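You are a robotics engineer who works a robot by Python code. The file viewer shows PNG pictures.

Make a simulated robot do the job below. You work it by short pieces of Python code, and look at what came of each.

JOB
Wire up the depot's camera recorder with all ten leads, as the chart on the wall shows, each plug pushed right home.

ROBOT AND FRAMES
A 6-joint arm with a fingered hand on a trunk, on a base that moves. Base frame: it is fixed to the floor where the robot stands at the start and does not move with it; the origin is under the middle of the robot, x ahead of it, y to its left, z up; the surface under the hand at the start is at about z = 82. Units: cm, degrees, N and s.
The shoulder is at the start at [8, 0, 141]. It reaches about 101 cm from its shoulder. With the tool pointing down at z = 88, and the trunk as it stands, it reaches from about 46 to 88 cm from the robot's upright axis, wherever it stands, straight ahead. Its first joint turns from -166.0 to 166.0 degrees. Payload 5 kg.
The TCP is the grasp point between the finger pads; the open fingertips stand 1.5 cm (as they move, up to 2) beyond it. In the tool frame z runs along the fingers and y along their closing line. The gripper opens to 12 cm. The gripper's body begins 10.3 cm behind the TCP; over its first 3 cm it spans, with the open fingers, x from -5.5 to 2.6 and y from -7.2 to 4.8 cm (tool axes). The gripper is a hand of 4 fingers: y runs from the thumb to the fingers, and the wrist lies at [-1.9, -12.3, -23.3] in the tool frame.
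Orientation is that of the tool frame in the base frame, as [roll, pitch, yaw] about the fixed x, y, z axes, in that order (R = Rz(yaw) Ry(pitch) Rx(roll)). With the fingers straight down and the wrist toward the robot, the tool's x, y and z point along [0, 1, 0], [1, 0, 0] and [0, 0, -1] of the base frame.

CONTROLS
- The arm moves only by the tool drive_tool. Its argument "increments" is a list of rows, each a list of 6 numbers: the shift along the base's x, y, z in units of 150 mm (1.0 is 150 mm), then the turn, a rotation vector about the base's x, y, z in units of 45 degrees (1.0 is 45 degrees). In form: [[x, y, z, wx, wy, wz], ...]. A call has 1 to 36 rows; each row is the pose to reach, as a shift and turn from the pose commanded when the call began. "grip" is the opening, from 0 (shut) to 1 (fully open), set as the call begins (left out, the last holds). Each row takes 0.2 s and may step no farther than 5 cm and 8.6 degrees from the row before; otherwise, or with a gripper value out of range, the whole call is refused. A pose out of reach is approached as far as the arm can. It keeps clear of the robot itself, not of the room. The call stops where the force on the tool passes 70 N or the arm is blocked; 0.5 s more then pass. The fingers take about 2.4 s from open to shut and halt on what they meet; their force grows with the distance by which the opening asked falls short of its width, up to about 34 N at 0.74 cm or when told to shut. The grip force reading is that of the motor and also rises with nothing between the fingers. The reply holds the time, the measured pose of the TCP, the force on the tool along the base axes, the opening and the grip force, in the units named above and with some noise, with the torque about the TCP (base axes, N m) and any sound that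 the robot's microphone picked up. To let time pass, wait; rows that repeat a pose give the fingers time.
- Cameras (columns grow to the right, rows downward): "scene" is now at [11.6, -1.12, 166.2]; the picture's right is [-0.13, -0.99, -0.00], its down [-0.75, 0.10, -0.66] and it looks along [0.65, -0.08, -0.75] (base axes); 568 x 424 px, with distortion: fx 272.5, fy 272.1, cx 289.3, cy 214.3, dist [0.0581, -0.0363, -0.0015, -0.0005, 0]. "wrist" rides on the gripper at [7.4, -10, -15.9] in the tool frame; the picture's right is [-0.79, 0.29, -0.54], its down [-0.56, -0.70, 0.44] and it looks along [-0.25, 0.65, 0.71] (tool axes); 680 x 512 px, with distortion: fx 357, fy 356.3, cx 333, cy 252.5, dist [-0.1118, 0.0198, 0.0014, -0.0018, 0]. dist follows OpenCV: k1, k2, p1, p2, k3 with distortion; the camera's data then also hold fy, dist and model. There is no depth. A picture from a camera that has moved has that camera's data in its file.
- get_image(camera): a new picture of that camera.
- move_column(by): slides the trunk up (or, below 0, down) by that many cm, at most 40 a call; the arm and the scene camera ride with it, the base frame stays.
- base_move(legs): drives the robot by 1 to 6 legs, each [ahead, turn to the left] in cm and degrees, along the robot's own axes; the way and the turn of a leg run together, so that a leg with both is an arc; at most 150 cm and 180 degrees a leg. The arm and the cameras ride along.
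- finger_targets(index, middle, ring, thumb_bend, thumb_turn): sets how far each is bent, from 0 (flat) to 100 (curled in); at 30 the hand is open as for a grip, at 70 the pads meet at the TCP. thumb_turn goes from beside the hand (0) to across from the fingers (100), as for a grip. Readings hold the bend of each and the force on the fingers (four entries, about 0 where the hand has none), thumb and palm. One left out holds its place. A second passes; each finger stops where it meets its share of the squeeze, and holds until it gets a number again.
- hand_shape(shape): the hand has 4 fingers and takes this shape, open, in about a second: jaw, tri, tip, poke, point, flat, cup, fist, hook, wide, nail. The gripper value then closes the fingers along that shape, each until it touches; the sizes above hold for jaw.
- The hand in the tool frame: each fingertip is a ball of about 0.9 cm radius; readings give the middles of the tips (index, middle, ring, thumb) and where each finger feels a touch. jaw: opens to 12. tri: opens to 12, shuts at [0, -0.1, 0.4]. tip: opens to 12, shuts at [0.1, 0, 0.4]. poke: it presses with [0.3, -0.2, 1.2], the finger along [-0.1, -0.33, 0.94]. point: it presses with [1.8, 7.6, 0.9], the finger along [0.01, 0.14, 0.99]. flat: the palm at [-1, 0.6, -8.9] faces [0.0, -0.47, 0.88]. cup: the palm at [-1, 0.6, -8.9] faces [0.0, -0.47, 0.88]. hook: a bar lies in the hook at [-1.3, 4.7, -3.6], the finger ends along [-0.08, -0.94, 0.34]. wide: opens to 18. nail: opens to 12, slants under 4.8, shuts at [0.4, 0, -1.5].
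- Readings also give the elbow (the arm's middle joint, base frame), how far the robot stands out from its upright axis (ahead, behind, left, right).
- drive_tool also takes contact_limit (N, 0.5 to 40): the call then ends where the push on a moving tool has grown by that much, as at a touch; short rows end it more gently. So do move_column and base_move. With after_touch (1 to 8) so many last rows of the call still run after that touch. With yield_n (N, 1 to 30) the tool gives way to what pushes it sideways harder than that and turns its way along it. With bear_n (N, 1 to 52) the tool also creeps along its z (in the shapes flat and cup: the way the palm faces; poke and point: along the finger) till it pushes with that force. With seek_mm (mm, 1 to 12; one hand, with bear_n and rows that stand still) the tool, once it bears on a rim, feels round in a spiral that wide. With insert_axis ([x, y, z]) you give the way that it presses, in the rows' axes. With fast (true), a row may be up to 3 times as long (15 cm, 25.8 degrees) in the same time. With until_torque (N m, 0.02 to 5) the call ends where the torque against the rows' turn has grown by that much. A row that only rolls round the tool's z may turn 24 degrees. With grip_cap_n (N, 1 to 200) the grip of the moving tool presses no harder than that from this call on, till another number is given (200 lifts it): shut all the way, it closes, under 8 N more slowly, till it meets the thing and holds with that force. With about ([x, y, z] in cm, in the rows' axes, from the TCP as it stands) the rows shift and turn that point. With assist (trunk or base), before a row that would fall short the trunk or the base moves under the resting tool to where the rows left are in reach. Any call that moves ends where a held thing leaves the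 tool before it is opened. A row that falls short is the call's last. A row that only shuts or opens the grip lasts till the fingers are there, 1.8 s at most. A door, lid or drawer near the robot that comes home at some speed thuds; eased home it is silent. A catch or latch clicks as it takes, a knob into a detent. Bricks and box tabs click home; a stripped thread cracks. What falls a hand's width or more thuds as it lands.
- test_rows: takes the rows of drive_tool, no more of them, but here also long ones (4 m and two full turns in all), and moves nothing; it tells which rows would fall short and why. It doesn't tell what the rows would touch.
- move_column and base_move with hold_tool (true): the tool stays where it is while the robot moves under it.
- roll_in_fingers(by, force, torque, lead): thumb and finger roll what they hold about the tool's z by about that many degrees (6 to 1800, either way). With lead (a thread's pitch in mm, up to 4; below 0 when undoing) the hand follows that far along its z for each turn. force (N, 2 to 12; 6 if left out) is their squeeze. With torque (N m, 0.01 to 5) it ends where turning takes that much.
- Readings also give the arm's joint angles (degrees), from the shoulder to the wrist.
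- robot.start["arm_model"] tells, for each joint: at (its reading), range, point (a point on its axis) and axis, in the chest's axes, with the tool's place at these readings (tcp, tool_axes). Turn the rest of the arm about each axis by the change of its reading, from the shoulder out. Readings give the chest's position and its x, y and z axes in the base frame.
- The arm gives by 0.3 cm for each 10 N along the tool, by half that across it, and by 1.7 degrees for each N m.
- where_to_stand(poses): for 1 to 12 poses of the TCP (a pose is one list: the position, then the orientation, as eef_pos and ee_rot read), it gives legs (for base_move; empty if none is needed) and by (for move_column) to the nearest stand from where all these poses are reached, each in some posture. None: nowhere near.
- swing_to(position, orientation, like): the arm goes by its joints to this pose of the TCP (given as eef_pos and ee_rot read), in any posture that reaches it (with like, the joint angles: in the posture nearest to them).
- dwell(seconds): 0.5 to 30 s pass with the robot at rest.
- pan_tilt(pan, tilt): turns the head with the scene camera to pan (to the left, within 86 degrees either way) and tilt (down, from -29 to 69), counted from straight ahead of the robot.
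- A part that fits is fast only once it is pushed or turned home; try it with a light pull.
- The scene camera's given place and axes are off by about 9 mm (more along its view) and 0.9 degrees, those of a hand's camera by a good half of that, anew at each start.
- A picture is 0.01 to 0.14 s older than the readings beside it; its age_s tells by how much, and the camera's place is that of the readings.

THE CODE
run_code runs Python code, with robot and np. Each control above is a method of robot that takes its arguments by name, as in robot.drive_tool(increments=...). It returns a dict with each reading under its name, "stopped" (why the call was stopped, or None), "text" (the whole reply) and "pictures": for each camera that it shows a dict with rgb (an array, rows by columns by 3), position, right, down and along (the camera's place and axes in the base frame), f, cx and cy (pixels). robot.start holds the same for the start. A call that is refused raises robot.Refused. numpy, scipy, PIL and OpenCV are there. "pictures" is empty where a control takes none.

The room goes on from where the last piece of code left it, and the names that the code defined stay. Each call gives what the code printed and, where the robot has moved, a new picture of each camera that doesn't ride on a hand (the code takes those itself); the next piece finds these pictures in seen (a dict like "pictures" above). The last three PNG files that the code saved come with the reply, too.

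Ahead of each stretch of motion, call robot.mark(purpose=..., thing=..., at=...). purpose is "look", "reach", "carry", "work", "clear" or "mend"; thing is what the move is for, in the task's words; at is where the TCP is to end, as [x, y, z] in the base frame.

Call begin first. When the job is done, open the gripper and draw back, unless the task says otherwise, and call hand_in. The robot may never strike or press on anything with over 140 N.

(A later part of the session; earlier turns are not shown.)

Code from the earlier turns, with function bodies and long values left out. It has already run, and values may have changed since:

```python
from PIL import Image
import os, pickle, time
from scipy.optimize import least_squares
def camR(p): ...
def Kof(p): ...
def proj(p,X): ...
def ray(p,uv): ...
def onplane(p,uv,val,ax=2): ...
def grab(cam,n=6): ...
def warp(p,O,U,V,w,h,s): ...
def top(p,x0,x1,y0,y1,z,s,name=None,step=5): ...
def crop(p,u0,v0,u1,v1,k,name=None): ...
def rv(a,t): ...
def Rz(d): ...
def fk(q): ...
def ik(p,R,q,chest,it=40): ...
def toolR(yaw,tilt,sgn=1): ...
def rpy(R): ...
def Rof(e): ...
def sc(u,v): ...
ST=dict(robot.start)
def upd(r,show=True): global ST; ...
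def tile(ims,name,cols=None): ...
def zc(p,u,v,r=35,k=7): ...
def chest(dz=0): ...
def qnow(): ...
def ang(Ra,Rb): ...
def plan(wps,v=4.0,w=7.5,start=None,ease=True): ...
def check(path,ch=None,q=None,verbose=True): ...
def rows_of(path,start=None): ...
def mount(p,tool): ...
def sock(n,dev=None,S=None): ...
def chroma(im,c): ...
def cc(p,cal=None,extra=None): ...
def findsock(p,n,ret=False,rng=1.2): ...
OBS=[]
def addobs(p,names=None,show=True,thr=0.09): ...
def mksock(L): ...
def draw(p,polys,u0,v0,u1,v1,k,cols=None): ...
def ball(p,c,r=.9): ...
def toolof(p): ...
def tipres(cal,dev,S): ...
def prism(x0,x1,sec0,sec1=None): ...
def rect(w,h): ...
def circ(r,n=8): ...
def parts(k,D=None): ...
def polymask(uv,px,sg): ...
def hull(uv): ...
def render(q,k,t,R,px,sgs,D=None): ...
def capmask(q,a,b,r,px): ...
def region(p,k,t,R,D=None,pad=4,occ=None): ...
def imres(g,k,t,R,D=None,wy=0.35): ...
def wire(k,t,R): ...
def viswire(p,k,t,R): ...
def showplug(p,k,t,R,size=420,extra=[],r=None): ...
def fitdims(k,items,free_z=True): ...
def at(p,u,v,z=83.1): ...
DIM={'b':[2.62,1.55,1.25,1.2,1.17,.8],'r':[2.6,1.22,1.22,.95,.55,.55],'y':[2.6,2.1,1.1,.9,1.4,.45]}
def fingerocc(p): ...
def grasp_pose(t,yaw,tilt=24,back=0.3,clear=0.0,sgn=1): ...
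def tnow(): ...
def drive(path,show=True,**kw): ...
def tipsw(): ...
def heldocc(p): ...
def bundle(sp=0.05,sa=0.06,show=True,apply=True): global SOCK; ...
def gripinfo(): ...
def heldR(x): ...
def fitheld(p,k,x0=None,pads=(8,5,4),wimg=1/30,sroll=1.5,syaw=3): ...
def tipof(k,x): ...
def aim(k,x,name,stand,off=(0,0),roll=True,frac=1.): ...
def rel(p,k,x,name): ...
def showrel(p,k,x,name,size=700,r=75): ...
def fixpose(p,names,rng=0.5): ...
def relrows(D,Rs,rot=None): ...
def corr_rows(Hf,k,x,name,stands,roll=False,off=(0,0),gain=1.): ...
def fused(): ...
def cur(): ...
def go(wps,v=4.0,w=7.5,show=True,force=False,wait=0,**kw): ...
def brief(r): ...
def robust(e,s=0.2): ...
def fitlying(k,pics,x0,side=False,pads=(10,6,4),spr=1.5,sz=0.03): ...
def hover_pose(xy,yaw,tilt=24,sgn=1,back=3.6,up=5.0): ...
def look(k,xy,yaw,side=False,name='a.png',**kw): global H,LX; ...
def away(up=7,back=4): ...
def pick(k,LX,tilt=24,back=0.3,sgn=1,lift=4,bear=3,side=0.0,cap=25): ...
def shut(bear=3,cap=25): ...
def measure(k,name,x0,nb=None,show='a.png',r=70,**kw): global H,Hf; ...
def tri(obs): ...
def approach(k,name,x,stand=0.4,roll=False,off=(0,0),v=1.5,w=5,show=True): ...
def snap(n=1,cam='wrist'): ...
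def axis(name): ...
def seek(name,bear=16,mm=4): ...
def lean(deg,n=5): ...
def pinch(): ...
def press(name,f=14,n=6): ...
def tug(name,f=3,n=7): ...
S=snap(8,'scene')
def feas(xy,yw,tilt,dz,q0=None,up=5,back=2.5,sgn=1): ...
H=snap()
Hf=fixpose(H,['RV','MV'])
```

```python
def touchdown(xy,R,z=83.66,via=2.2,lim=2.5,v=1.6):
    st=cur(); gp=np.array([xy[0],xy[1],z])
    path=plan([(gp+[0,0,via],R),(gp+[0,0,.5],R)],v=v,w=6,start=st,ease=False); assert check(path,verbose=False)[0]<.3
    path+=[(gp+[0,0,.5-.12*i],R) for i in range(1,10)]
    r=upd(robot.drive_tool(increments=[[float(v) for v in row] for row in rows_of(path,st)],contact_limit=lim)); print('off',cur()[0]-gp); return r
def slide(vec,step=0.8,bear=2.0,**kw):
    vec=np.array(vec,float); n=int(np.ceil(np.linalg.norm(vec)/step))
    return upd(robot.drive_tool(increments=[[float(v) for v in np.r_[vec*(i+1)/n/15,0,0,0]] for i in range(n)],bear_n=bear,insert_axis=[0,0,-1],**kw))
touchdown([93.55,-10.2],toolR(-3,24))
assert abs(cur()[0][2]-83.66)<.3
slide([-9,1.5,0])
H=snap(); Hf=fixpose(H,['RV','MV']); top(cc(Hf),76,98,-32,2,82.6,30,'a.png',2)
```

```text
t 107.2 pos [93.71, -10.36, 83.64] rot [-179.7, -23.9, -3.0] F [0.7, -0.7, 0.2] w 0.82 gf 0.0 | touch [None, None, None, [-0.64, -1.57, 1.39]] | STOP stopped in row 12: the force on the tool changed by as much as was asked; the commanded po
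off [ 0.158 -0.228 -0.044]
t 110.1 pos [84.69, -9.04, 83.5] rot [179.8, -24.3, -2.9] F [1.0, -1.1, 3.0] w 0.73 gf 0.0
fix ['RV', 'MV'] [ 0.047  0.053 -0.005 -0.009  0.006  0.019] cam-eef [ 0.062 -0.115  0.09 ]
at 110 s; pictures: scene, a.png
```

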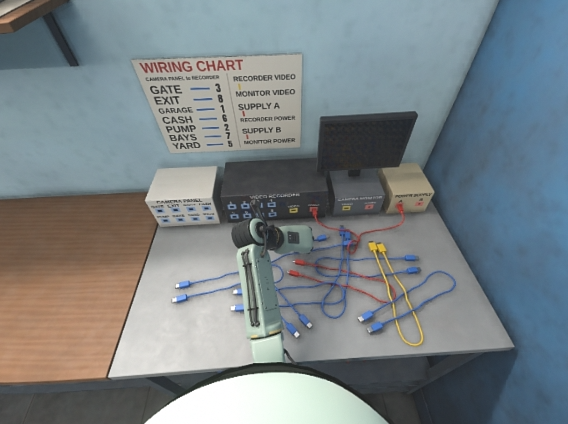

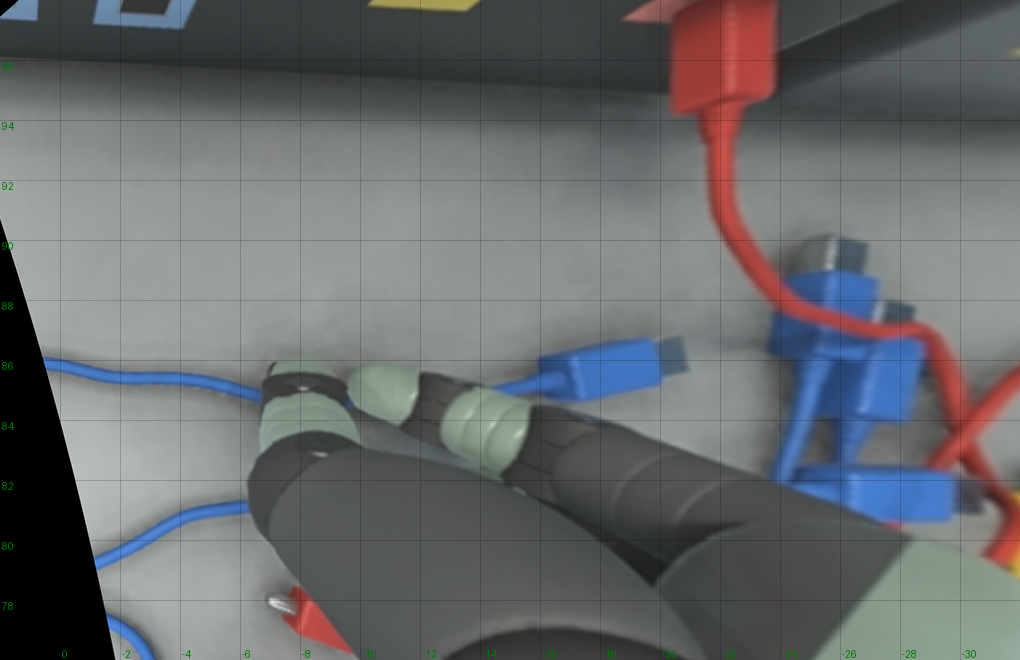

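```python
for side in (False,True):
    LX,(t,R),cst=fitlying('b',[Hf],[85.7,-17.9,-80],side,pads=(6,4)); print(side,LX,cst); showplug(Hf,'b',t,R,500).save('a%d.png'%side)
tile([Image.open('a0.png'),Image.open('a1.png')],'a.png'); os.remove('a0.png'); os.remove('a1.png')
for yw in (-55,-62,-70):
    for dz in (4,7,10,12):
        e1,e2,q1,q2,el=feas([85.7,-17.9],yw,24,dz,up=4); print(yw,dz,'%.1f %.1f'%(e1,e2),q1.round(0),q2.round(0))
```

```text
False [ 85.681 -17.762 -77.04   -0.003  -0.809  -0.118] 1.7007279205050922
True [ 85.619 -17.486 -76.463   0.     -0.503   1.356] 3.4246154834011344
-55 4 2.4 0.0 [  -1.   32.   73.  -44. -115.  137.] [   1.   34.   62.  -42. -112.  142.]
-55 7 0.4 0.0 [  -1.   31.   68.  -42. -115.  141.] [   1.   34.   57.  -40. -108.  145.]
-55 10 0.0 0.0 [  -1.   31.   63.  -41. -112.  144.] [   1.   35.   50.  -39. -103.  149.]
-55 12 0.0 0.0 [  -1.   31.   60.  -40. -109.  147.] [   1.   36.   44.  -39. -100.  152.]
-62 4 3.8 0.0 [  -1.   35.   66.  -42. -115.  145.] [   1.   38.   55.  -39. -114.  149.]
-62 7 1.6 0.0 [  -1.   35.   61.  -40. -115.  148.] [   1.   38.   49.  -38. -109.  153.]
-62 10 0.0 0.0 [  -1.   35.   56.  -38. -114.  152.] [   1.   40.   41.  -37. -104.  157.]
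-62 12 0.0 0.0 [  -1.   36.   52.  -37. -111.  154.] [   1.   42.   33.  -36. -100.  160.]
-70 4 4.8 0.0 [  -0.   40.   58.  -38. -115.  154.] [   2.   42.   46.  -36. -115.  158.]
-70 7 2.3 0.0 [  -0.   40.   52.  -36. -115.  158.] [   2.   44.   38.  -34. -109.  162.]
-70 10 0.0 0.0 [  -0.   41.   46.  -34. -114.  161.] [   2.   48.   24.  -33. -101.  168.]
-70 12 0.0 0.6 [  -0.   42.   40.  -33. -110.  164.] [  2.  55.   8. -32. -92. 172.]
at 110 s; pictures: a.png
```

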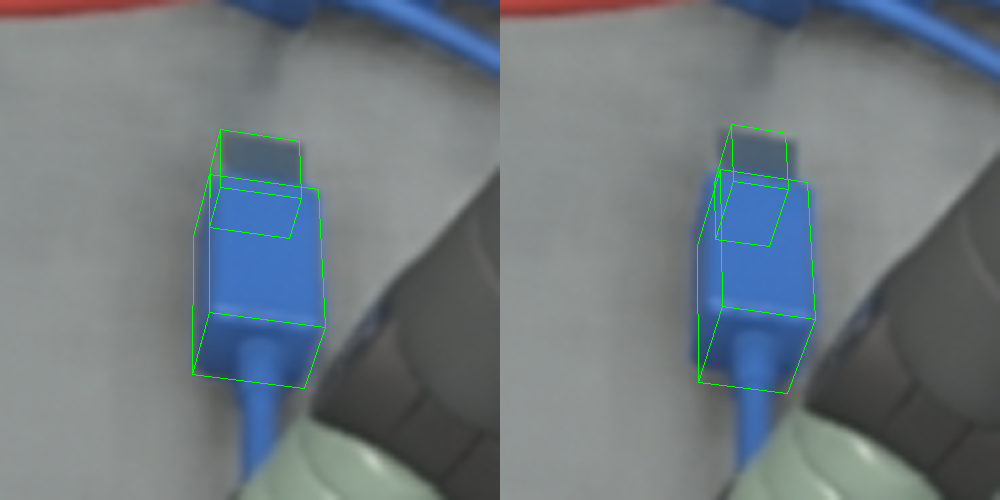

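```python
robot.mark(purpose='reach',thing='blue lead 1, first plug',at=[85.6,-17.4,83.6])
upd(robot.move_column(by=9))
hp,hR=hover_pose([85.68,-17.76],-66,back=3.2,up=4)
go([(hp,hR)],grip=0.25,w=8)
look('b',[85.68,-17.76],-77);
```

```text
t 111.8 pos [84.64, -9.0, 92.28] rot [179.8, -24.1, -2.8] F [-0.4, -0.4, -1.1] w 0.79 gf 0.1
check: n 9 err 0.93 elbow zmin 102.3 jump 8 qmin [  -6.   14.   55.  -45. -115.   99.] qmax [ -1.  37. 100. -37. -97. 156.] end [  -1.   37.   55.  -37. -115.  156.]
Traceback (most recent call last):
  File "code39", line 5, in <module>
    go([(hp,hR)],grip=0.25,w=8)
    ~~^^^^^^^^^^^^^^^^^^^^^^^^^
  File "code21", line 6, in go
    if not force: assert e<0.3 and ez>91 and j<45,('path bad',e,ez,j)
                         ^^^^^^^^^^^^^^^^^^^^^^^^
AssertionError: ('path bad', np.float64(0.9296030260692669), np.float64(102.29593207257642), np.float64(8.277585485093198))
at 112 s; pictures: scene
```

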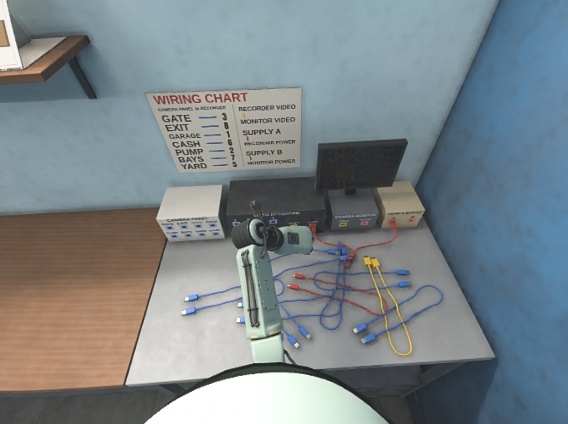

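```python
hp,hR=hover_pose([85.68,-17.76],-59,back=3.2,up=4)
go([(hp,hR)],grip=0.25,w=8)
look('b',[85.68,-17.76],-77); print(ST['joint angles'])
```

```text
check: n 9 err 0.16 elbow zmin 102.3 jump 7 qmin [  -6.   13.   62.  -45. -115.   99.] qmax [ -2.  33. 100. -40. -97. 148.] end [  -2.   33.   62.  -40. -115.  148.]
t 114.1 pos [83.83, -14.7, 87.47] rot [179.9, -24.4, -59.0] F [-1.0, -0.4, -0.9] w 2.82 gf 0.1
moving? same 2
fix [] [0. 0. 0. 0. 0. 0.] cam-eef [ 0.027 -0.085  0.065]
lying [  86.043  -17.046 -103.723    0.003   -0.279    0.239] rms 3.1
[-1.7, 32.8, 0.0, 62.2, -40.1, -115.0, 147.8]
at 114 s; pictures: scene, a.png
```

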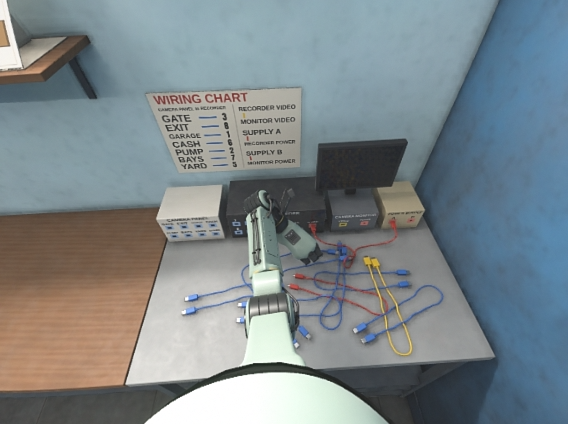

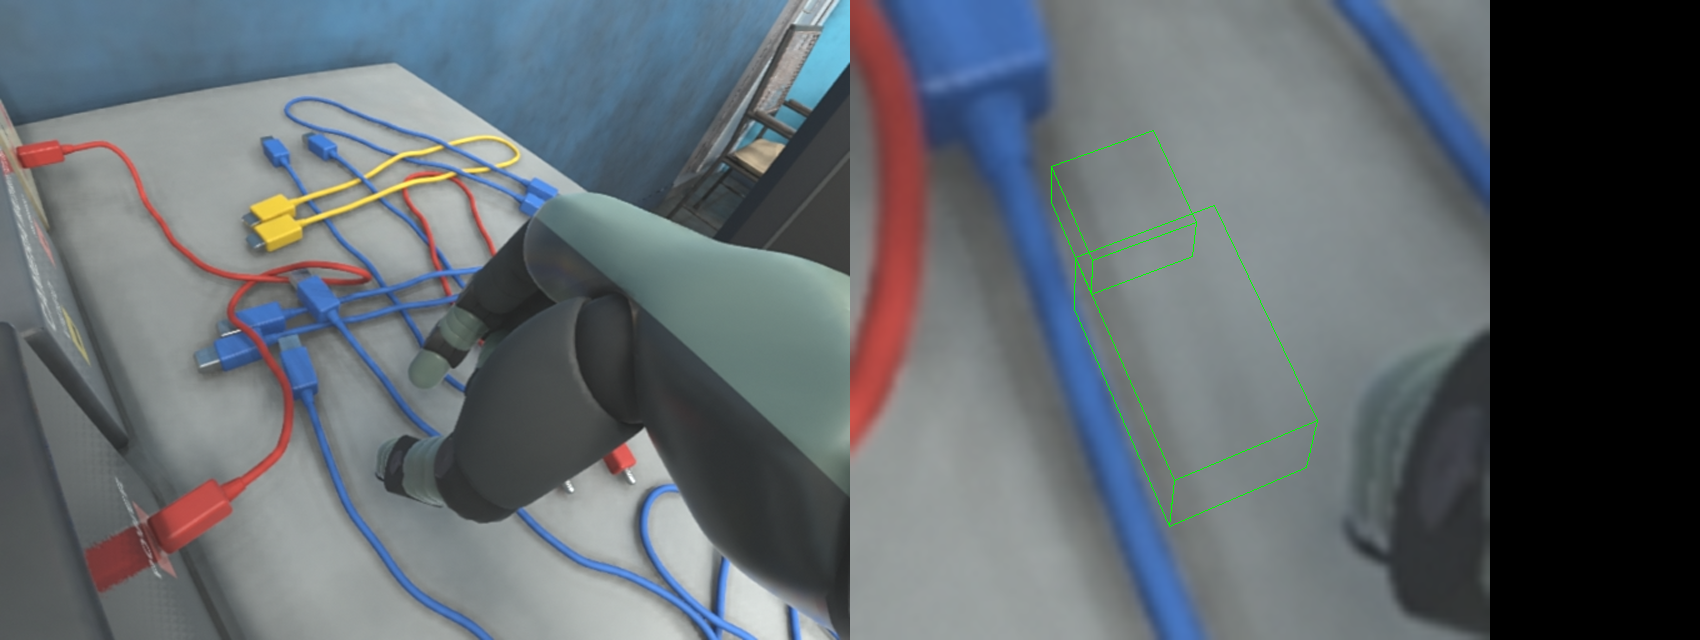

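```python
def at2(u,v,z=82.9,k=1.25,p=None): return onplane(cc(p or H),[u/k,v/k],z)[0][:2]
xy=at2(300,372); print(xy)
look('b',xy,-103,name='b.png'); Hf=fixpose(H,[]); top(cc(Hf),74,98,-34,-4,82.9,34,'a.png',2)
```

```text
[ 85.604 -22.074]
fix [] [0. 0. 0. 0. 0. 0.] cam-eef [ 0.027 -0.085  0.065]
lying [  85.699  -22.059 -104.144    0.003   -0.327    1.14 ] rms 5.5
fix [] [0. 0. 0. 0. 0. 0.] cam-eef [ 0.027 -0.085  0.065]
at 114 s; pictures: b.png, a.png
```

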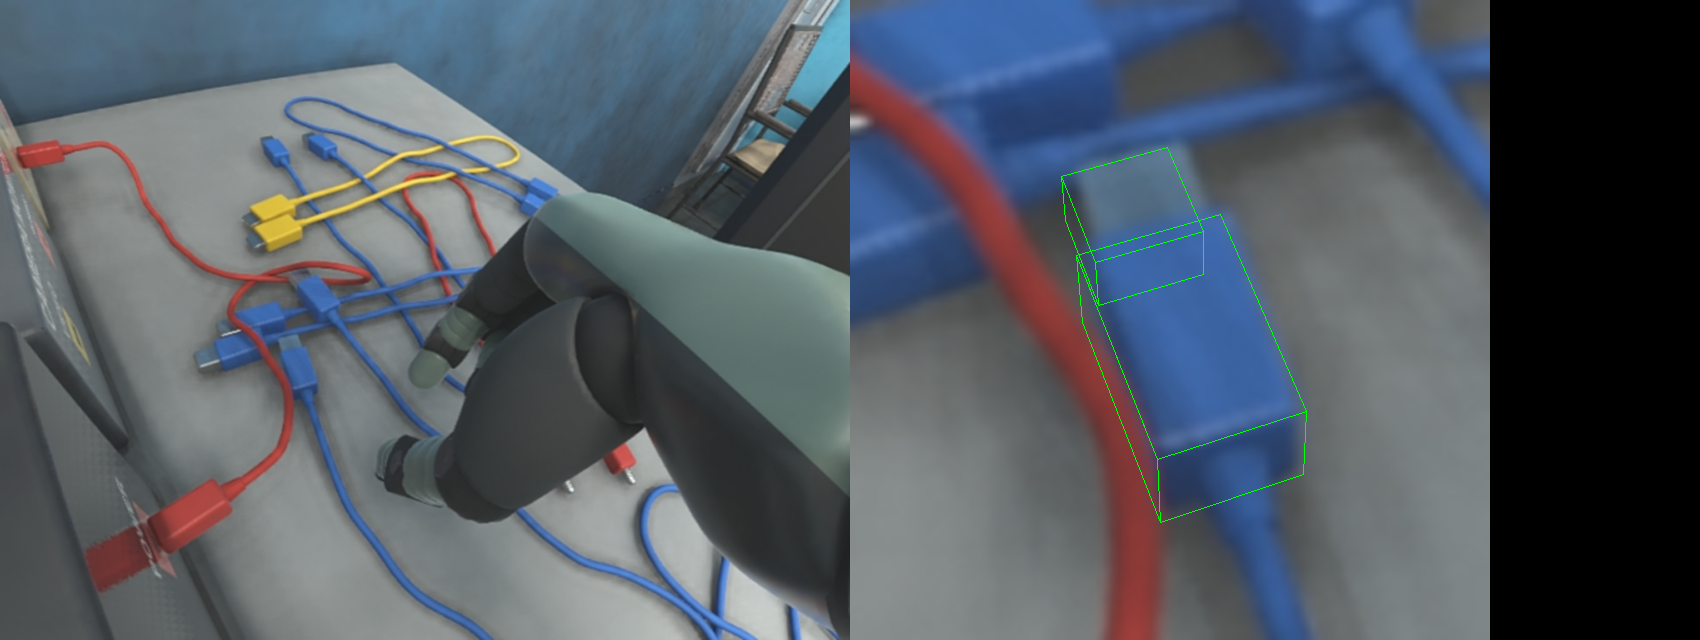

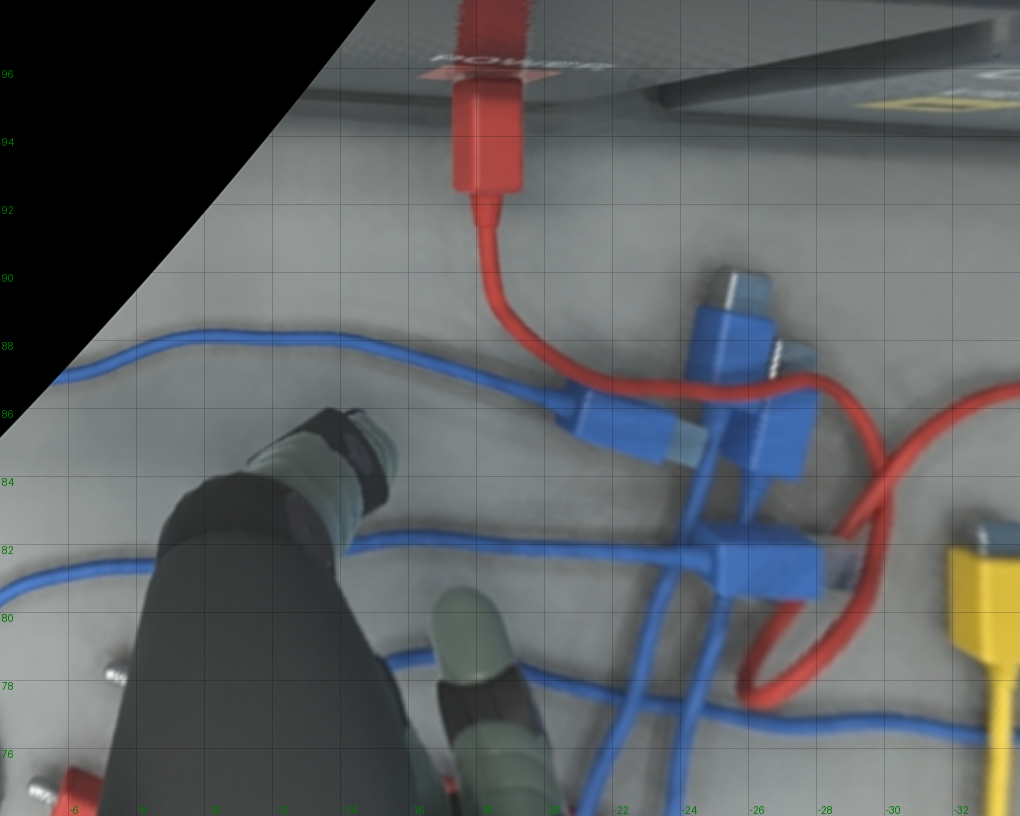

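```python
robot.mark(purpose='mend',thing='blue lead 1, first plug, to turn it toward the panel',at=[85.8,-21.5,83.5])
Rr=toolR(-100,14,-1); print(rpy(Rr))
go([([81,-15,93],toolR(-10,18)),([82,-19,92],toolR(50,2)),([83.9,-20.6,88],Rr)],w=8)
H=snap(); Hf=fixpose(H,[]); top(cc(Hf),74,98,-34,-4,82.9,30,'a.png',2); crop(H,0,0,680,512,1.3,'b.png'); print(ST['fingertips'])
```

```text
[180.  14.  80.]
check: n 20 err 0.07 elbow zmin 101.6 jump 10 qmin [  -2.   10.   67.  -46. -115.  -14.] qmax [ 18.  31. 109.  -6. -73. 142.] end [ 18.  13.  99.  -6. -73. -14.]
t 118.6 pos [83.83, -20.36, 87.89] rot [-179.9, 14.3, 79.8] F [-0.8, 0.3, -0.2] w 2.82 gf 0.1
fix [] [0. 0. 0. 0. 0. 0.] cam-eef [-0.074  0.025  0.126]
[[0.04, 2.29, 0.45], [-1.16, -0.47, -5.59], [-3.26, -0.8, -6.46], [-0.07, -2.54, 0.27]]
at 119 s; pictures: scene, a.png, b.png
```

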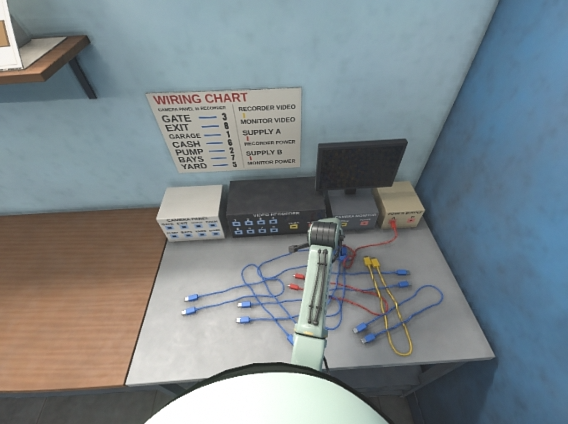

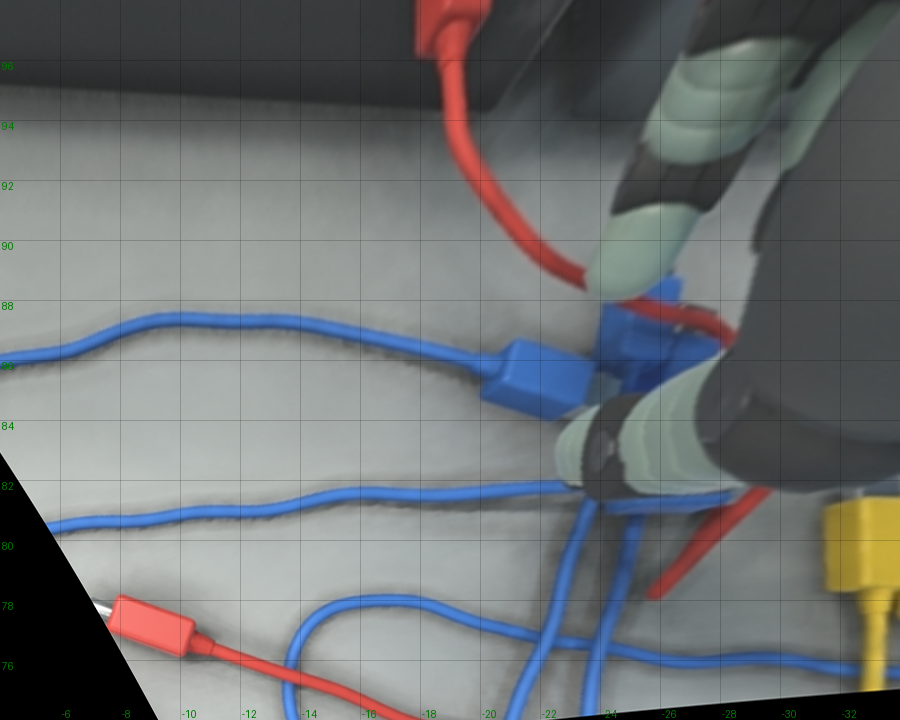

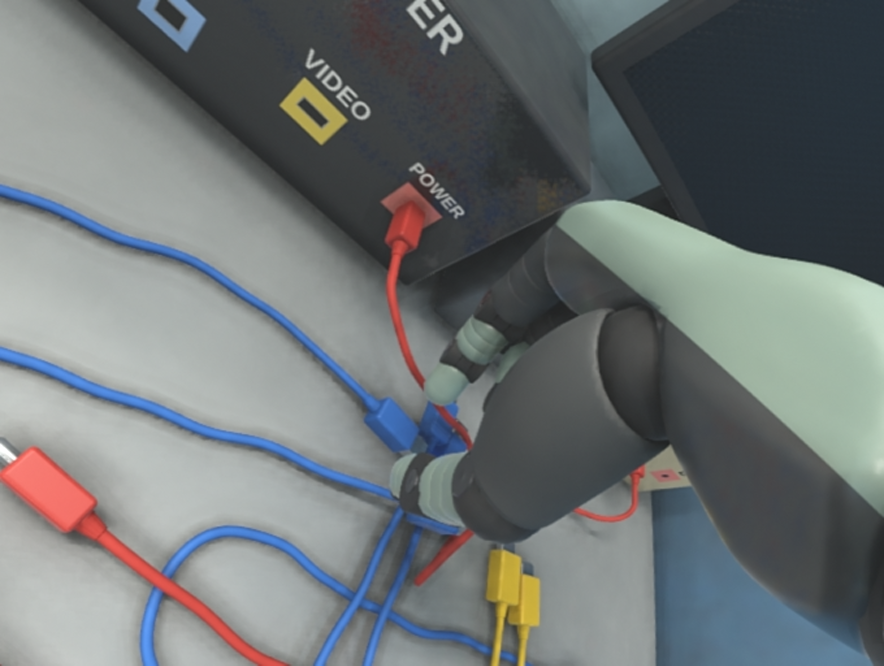

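```python
LX,(t,R),cst=fitlying('b',[Hf],[85.5,-21.9,-104],pads=(6,4)); print(LX,cst)
G=LX[:2]-0.45*Rz(LX[2])[:2,0]; T=np.r_[G,0]-Rr@np.array([0,-.1,.4]); print(T)
go([([T[0]-1.6,T[1]+.3,85.6],Rr),([T[0]-1.2,T[1]+.2,85.0],Rr),([T[0],T[1],84.7],Rr)],v=1.0,contact_limit=4)
touchdown(T[:2],Rr,z=83.6,via=.8)
H=snap(); im1=crop(H,240,220,420,400,4)
if abs(cur()[0][2]-83.6)<.3: shut()
H=snap(); tile([im1,crop(H,240,220,420,400,4)],'a.png')
```

```text
[  85.391  -21.927 -108.      -0.007   -0.092    1.405] 2.8708662681639687
[ 85.645 -21.421   0.388]
check: n 6 err 0.00 elbow zmin 102.0 jump 2 qmin [ 18.  12.  91.  -7. -72. -14.] qmax [ 19.  14.  99.  -6. -67. -13.] end [ 19.  14.  91.  -6. -67. -13.]
t 120.8 pos [85.72, -21.47, 84.69] rot [-179.8, 13.9, 80.2] F [-1.7, 0.0, 0.4] w 2.92 gf 0.0
t 123.1 pos [85.7, -21.37, 83.64] rot [180.0, 13.8, 80.3] F [0.5, 1.2, 0.5] w 3.04 gf 0.0 | touch [[0.31, 2.65, 1.63], None, None, None] | STOP stopped in row 9: the force on the tool changed by as much as was asked; the commanded pos
off [0.067 0.104 0.022]
moving? same 1
t 125.3 pos [85.68, -21.35, 83.77] rot [179.6, 14.3, 80.0] F [0.4, -0.3, 3.3] w 0.66 gf 24.6 | mean force [0.33, -0.48, 3.08] | touch [[0.19, 0.76, 0.62], None, None, [-0.36, -0.83, 0.28]]
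moving? same 0
at 125 s; pictures: scene, a.png
```

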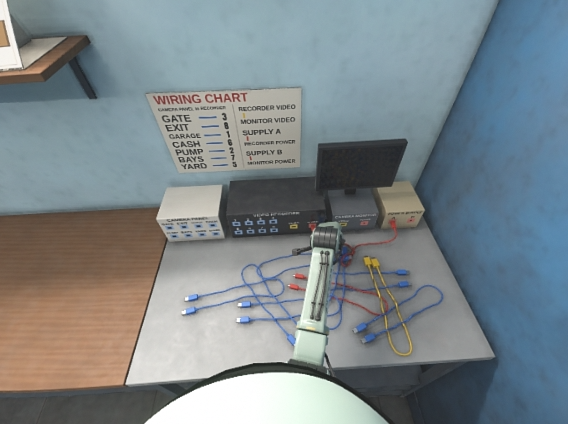

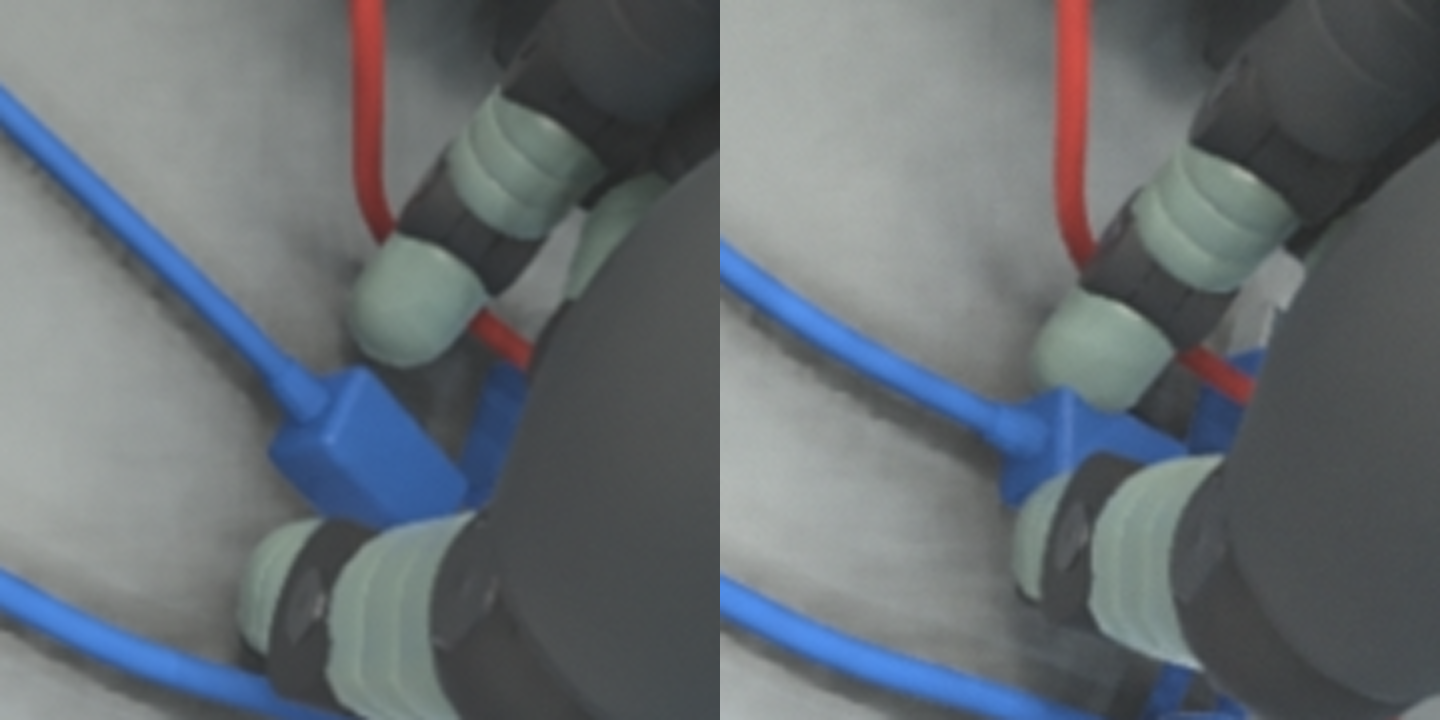

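```python
t,R=cur()
go([(t+[-.3,1.0,1.2],R),([85,-14,88.5],R)],v=2)
print(ST['fingertips'])
H=snap(); 
def fitheld2(p,k,x0,rev=False,pads=(8,5,4),wimg=1/30,sroll=1.5,syaw=3,smid=.02):
    tt,Rt=toolof(p); mid=p['mid']; Fl=np.diag([-1,-1,1.]) if rev else np.eye(3)
    def pose(x): return tt+Rt@x[:3],Rt@Fl@heldR(x)
    x=np.r_[x0[:6],DIM[k]].astype(float); xp=x.copy()
    for pad in pads:
        g=region(p,k,*pose(x),D=x[6:],pad=pad,occ=heldocc(p))
        def res(x): return imres(g,k,*pose(x),D=x[6:]).ravel()*wimg
        o=least_squares(lambda x:np.r_[robust(res(x)),(x[1]-mid[1])/smid,(x[:3]-xp[:3])/1.,(x[4]-xp[4])/syaw,(x[5]-xp[5])/sroll,(x[6:]-DIM[k])/.025],x,x_scale=[.1,.1,.1,2,2,2]+[.05]*6,max_nfev=15); x=o.x
    return x,pose(x),np.sqrt(np.mean(res(x)**2))/wimg
ims=[crop(H,270,260,400,390,5)]
best=min((fitheld2(H,'b',[-.4,0,.8,-14,0,ro],True,sroll=30,syaw=8,smid=.1) for ro in (0,45,90,135)),key=lambda a:a[2]); print(best[0],best[2],rpy(best[1][1]))
tile(ims+[showplug(H,'b',*best[1],650)],'a.png')
```

```text
check: n 6 err 0.01 elbow zmin 102.0 jump 3 qmin [ 10.  12.  91. -12. -75. -13.] qmax [ 18.  14. 101.  -7. -66.  -6.] end [ 10.  12. 101. -12. -75.  -6.]
t 127.0 pos [85.03, -13.94, 88.23] rot [179.8, 14.2, 80.1] F [0.6, -0.4, 0.6] w 0.66 gf 11.8 | touch [[0.16, 0.6, 0.47], None, None, [-0.2, -0.89, 0.38]]
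[[0.29, 1.17, 0.46], [-1.03, -0.23, -6.87], [-3.3, -0.44, -7.77], [-0.28, -1.61, 0.32]]
moving? same 1
[  0.001  -0.125   0.551 -14.606   4.739 140.07    2.618   1.546   1.248   1.2     1.171   0.804] 5.145954100965071 [ 140.314   -2.559 -103.562]
at 127 s; pictures: scene, a.png
```

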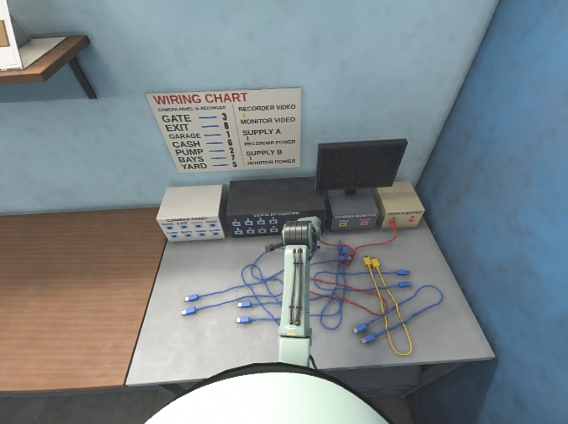

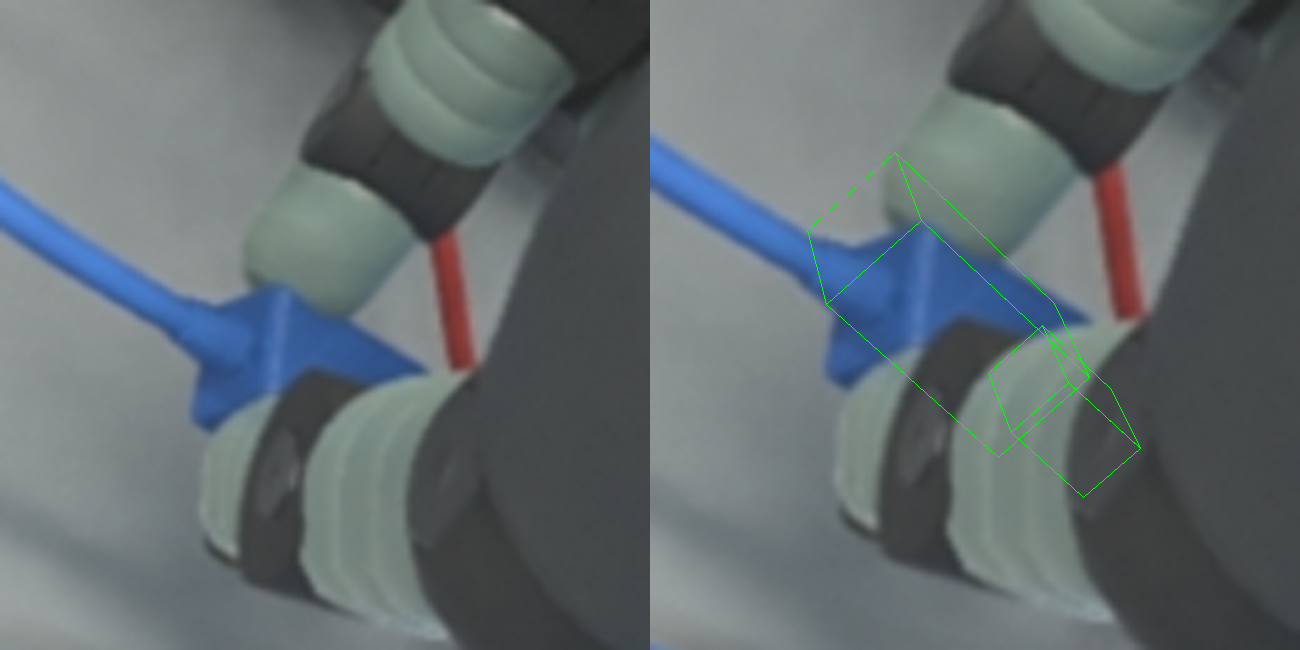

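```python
res_=[fitheld2(H,'b',[-.6,-.15,1.0,pt,yw,0],True,sroll=6,syaw=10,smid=.15) for yw in (12,) for pt in (-14,-25)]
for b in res_: print(b[0],b[2],rpy(b[1][1]))
best=min(res_,key=lambda a:a[2])
tile(ims+[showplug(H,'b',*best[1],650)],'a.png')
```

```text
[ -0.508  -0.123   1.181 -27.603  16.47   -2.925   2.618   1.545   1.254   1.2     1.17    0.8  ] 3.232518246383777 [  1.262  13.682 -82.931]
[ -0.501  -0.123   1.171 -28.636  16.792  -1.695   2.618   1.546   1.252   1.2     1.17    0.8  ] 3.250149800820925 [  2.832  14.306 -82.533]
at 127 s; pictures: a.png
```

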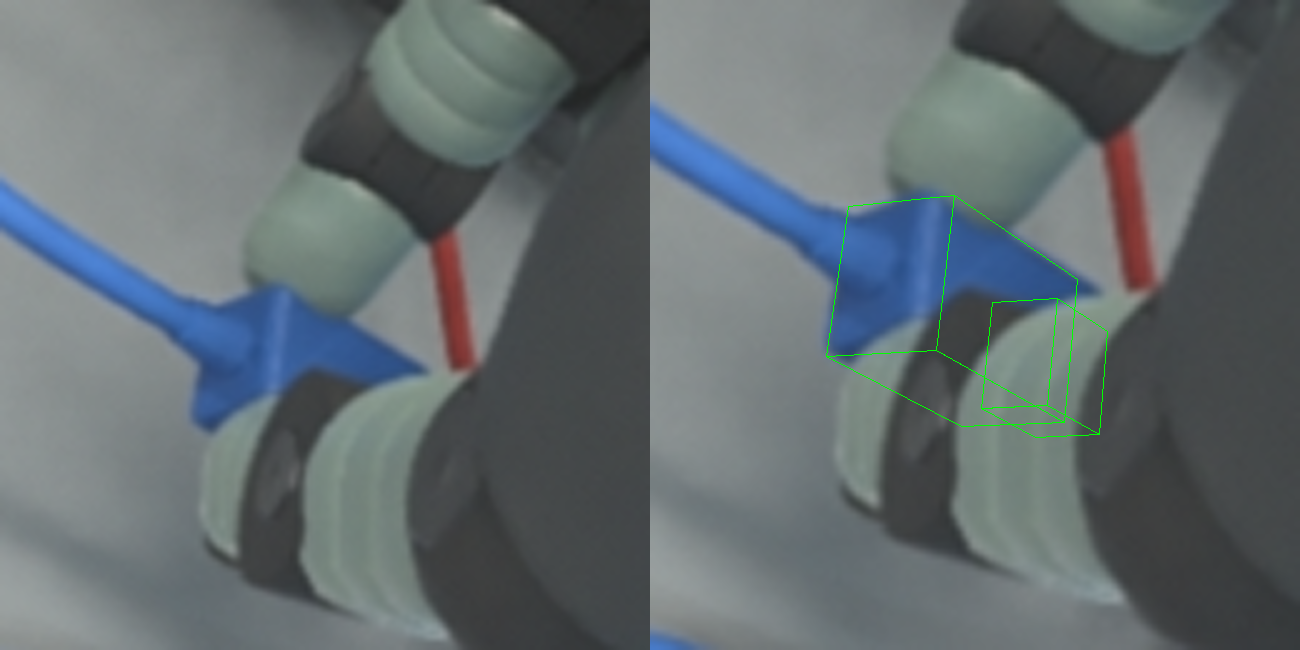

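```python
robot.mark(purpose='carry',thing='blue lead 1, first plug, laid down facing the panel',at=[85,28,83.7])
R2=toolR(0,14,-1)
go([([87,-2,90],toolR(-60,14,-1)),([87,16,90],toolR(-12,14,-1)),([85.5,27.5,86.5],R2)],v=3,w=6,contact_limit=None) if False else go([([87,-2,90],toolR(-60,14,-1)),([87,16,90],toolR(-12,14,-1)),([85.5,27.5,86.5],R2)],v=3,w=6)
H=snap(); crop(H,0,0,680,512,1.5,'a.png'); S=snap(6,'scene'); top(cc(S),55,102,-45,42,82.5,13,'b.png')
```

```text
check: n 20 err 0.00 elbow zmin 101.9 jump 5 qmin [-16.  12.  78. -10. -86. -78.] qmax [ 10.  25. 102.  32. -74.  -8.] end [-16.  25.  78.  32. -80. -78.]
t 131.5 pos [85.59, 27.34, 86.65] rot [-179.9, 13.8, -179.9] F [0.6, 0.0, 1.1] w 0.49 gf 11.4 | touch [[0.07, 0.64, 0.49], None, None, [-0.39, -0.96, 0.44]]
at 131 s; pictures: scene, a.png, b.png
```

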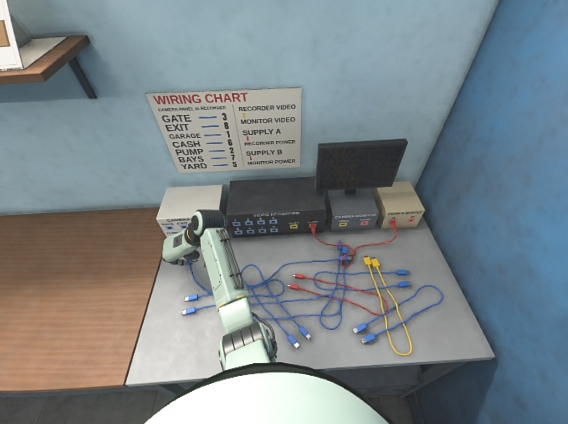

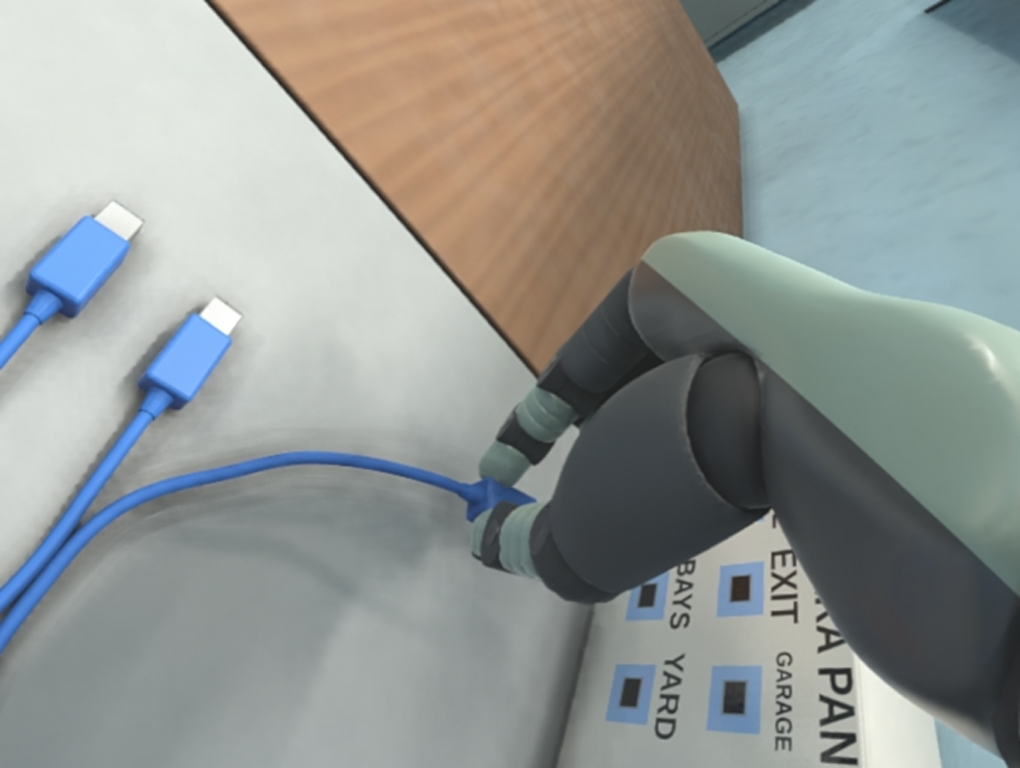

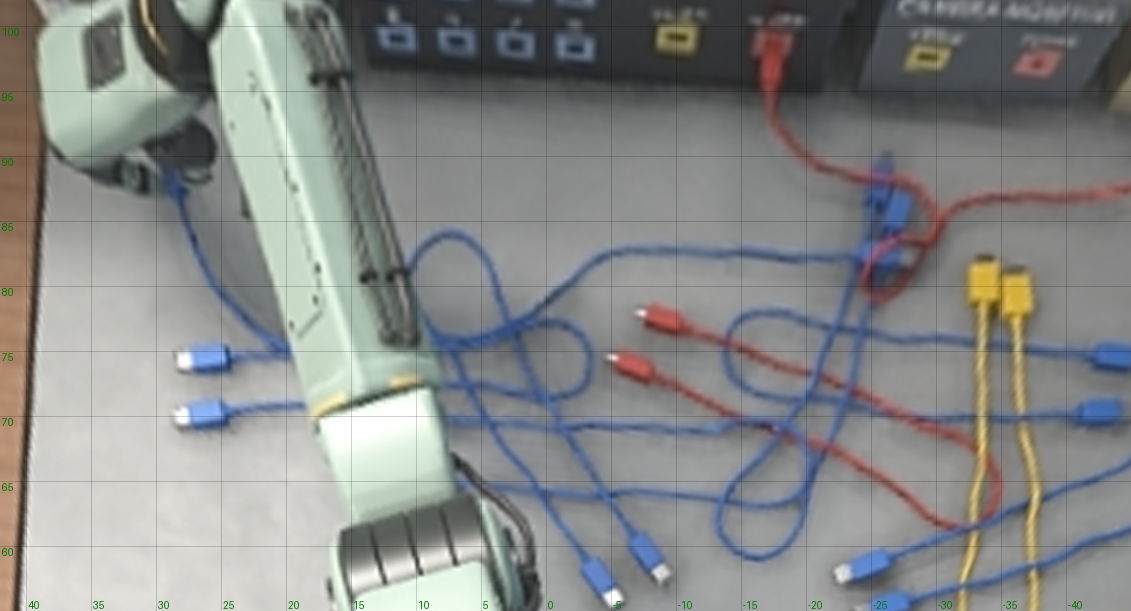

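```python
touchdown([85.5,27.5],R2,z=83.65,via=1.5,lim=2.0)
robot.mark(purpose='reach',thing='blue lead 1, first plug',at=[85.5,27.5,83.3])
t,R=cur()
go([(t+[0,0,2],R),([83,27,93],toolR(165,-10)),([80,26,100],toolR(90,5)),([80.5,26.5,101],toolR(18,20))],wait=2,grip=0.3,w=8)
upd(robot.move_column(by=-10))
r=upd(robot.hand_shape(shape='nail')); print(r['fingertips'],r['bend'],r['width'])
H=snap(); crop(H,0,0,680,512,1.5,'a.png')
```

```text
t 134.3 pos [85.39, 27.59, 83.59] rot [-179.9, 14.2, -179.9] F [0.9, -0.1, 0.3] w 0.63 gf 14.9 | touch [[0.16, 0.65, 0.46], None, None, [-0.18, -0.87, 0.43]] | STOP stopped in row 9: the force on the tool changed by as much as was asked; the commanded pos
off [-0.166  0.072  0.024]
check: n 25 err 0.04 elbow zmin 103.2 jump 11 qmin [ -43.   17.   74.  -47. -115.  -80.] qmax [-17.  27. 114.  32. -76.  97.] end [ -43.   27.   98.  -47. -115.   97.]
t 140.7 pos [80.77, 26.53, 101.16] rot [179.6, -20.3, 17.9] F [-1.1, 0.0, -1.1] w 3.71 gf 0.1
t 142.5 pos [80.58, 26.64, 91.25] rot [179.6, -20.1, 18.3] F [0.7, 0.7, 0.2] w 3.71 gf 0.0
t 143.4 pos [80.68, 26.46, 91.06] rot [179.6, -20.0, 18.3] F [0.3, -0.4, -0.1] w 10.93 gf 0.0
[[-0.03, 6.81, 0.3], [-1.08, -0.5, -5.56], [-3.3, -0.83, -6.57], [0.06, -6.87, 0.23]] [31.0, 93.0, 95.0, 33.0, 97.0] 10.93
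moving? same 1
at 144 s; pictures: scene, a.png
```

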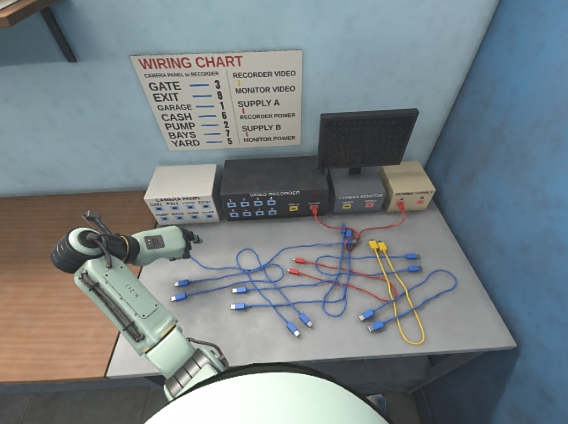

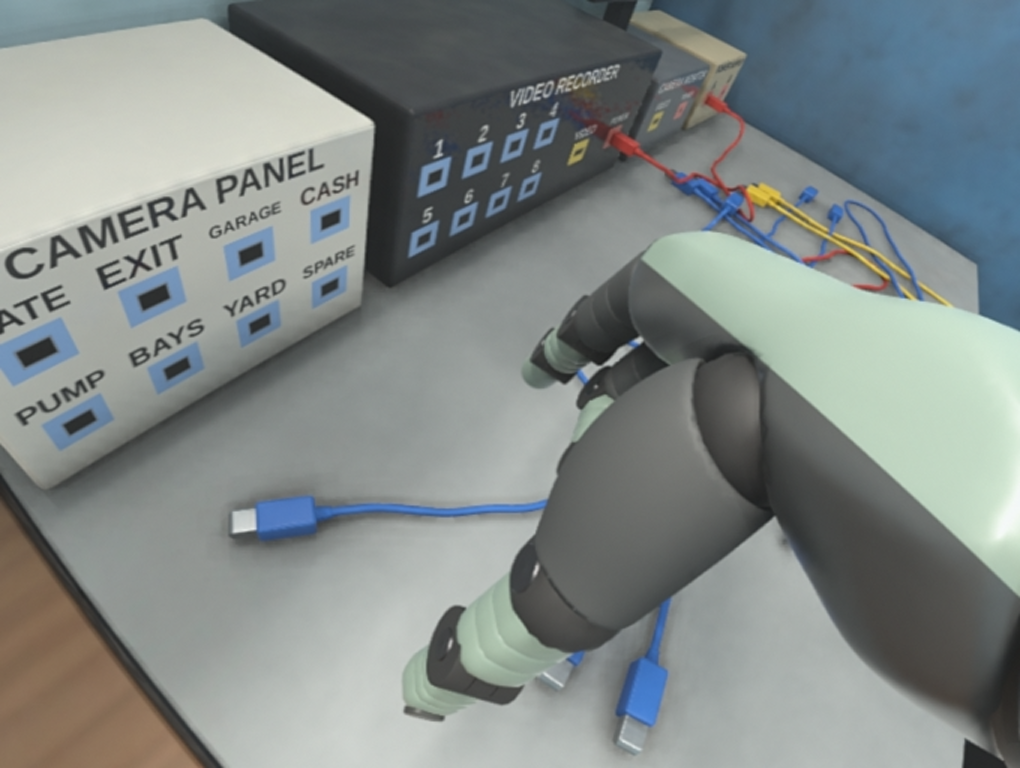

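```python
addobs(H); Hf=fixpose(H,['BAYS','PUMP','YARD','EXIT','CASH'])
xy=at2(287,517,k=1.5); LX,_,c_=fitlying('b',[Hf],[*xy,38]); print(LX,c_)
hp,hR=hover_pose(LX[:2],LX[2],tilt=20,back=3.5,up=3.5)
go([(hp,hR)],grip=0.22,wait=2); print(ST['fingertips'],ST['bend'])
look('b',LX[:2],LX[2]); crop(H,260,240,440,420,5,'b.png')
```

```text
wrist EXIT(-0.05 -0.22|2.68 2.18|0.03) GARAGE(-0.11 -0.24|2.68 2.18|0.03) CASH(-0.17 -0.24|2.67 2.18|0.03) PUMP(0.01 -0.26|2.67 2.18|0.03) BAYS(-0.04 -0.27|2.68 2.18|0.04) YARD(-0.10 -0.28|2.68 2.17|0.04) SPARE(-0.15 -0.30|2.67 2.17|0.04) 1(-0.14 -0.27|2.73 2.24|0.07) 2(-0.17 -0.26|2.75 2.22|0.04) 3(-0.19 -0.27|2.75 2.23|0.04) 4(-0.19 -0.27|2.76 2.24|0.07) 5(-0.14 -0.29|2.74 2.21|0.05) 6(-0.15 -0.28|2.74 2.21|0.05) 7(-0.18 -0.28|2.77 2.21|0.05) 8(-0.18 -0.29|2.79 2.20|0.06) RV(-0.25 -0.29|2.72 2.21|0.06) MV(-0.24 -0.29|2.65 2.14|0.06) MP(-0.17 -0.30|2.76 2.12|0.07)
fix ['BAYS', 'PUMP', 'YARD', 'EXIT', 'CASH'] [-0.105 -0.004 -0.028  0.012  0.017 -0.016] cam-eef [ 0.08  -0.007  0.091]
[88.74  30.33  50.838 -0.002  1.669 -1.169] 1.71378762658167
check: n 8 err 0.00 elbow zmin 94.5 jump 6 qmin [ -43.   21.   97.  -47. -115.   71.] qmax [-34.  27. 100. -30. -90.  97.] end [-34.  21.  99. -30. -90.  71.]
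t 150.0 pos [86.13, 27.37, 86.92] rot [-179.9, -20.1, 50.7] F [1.0, -0.2, 0.2] w 2.68 gf 0.1
[[0.48, 2.35, -1.54], [-1.23, -0.38, -5.51], [-3.24, -0.8, -6.56], [0.26, -2.27, -1.53]] [71.0, 93.0, 95.0, 48.0, 100.0]
fix [] [0. 0. 0. 0. 0. 0.] cam-eef [-0.014  0.017 -0.077]
lying [88.775 30.413 51.136 -0.004  0.988 -1.809] rms 1.7
at 150 s; pictures: scene, a.png, b.png
```

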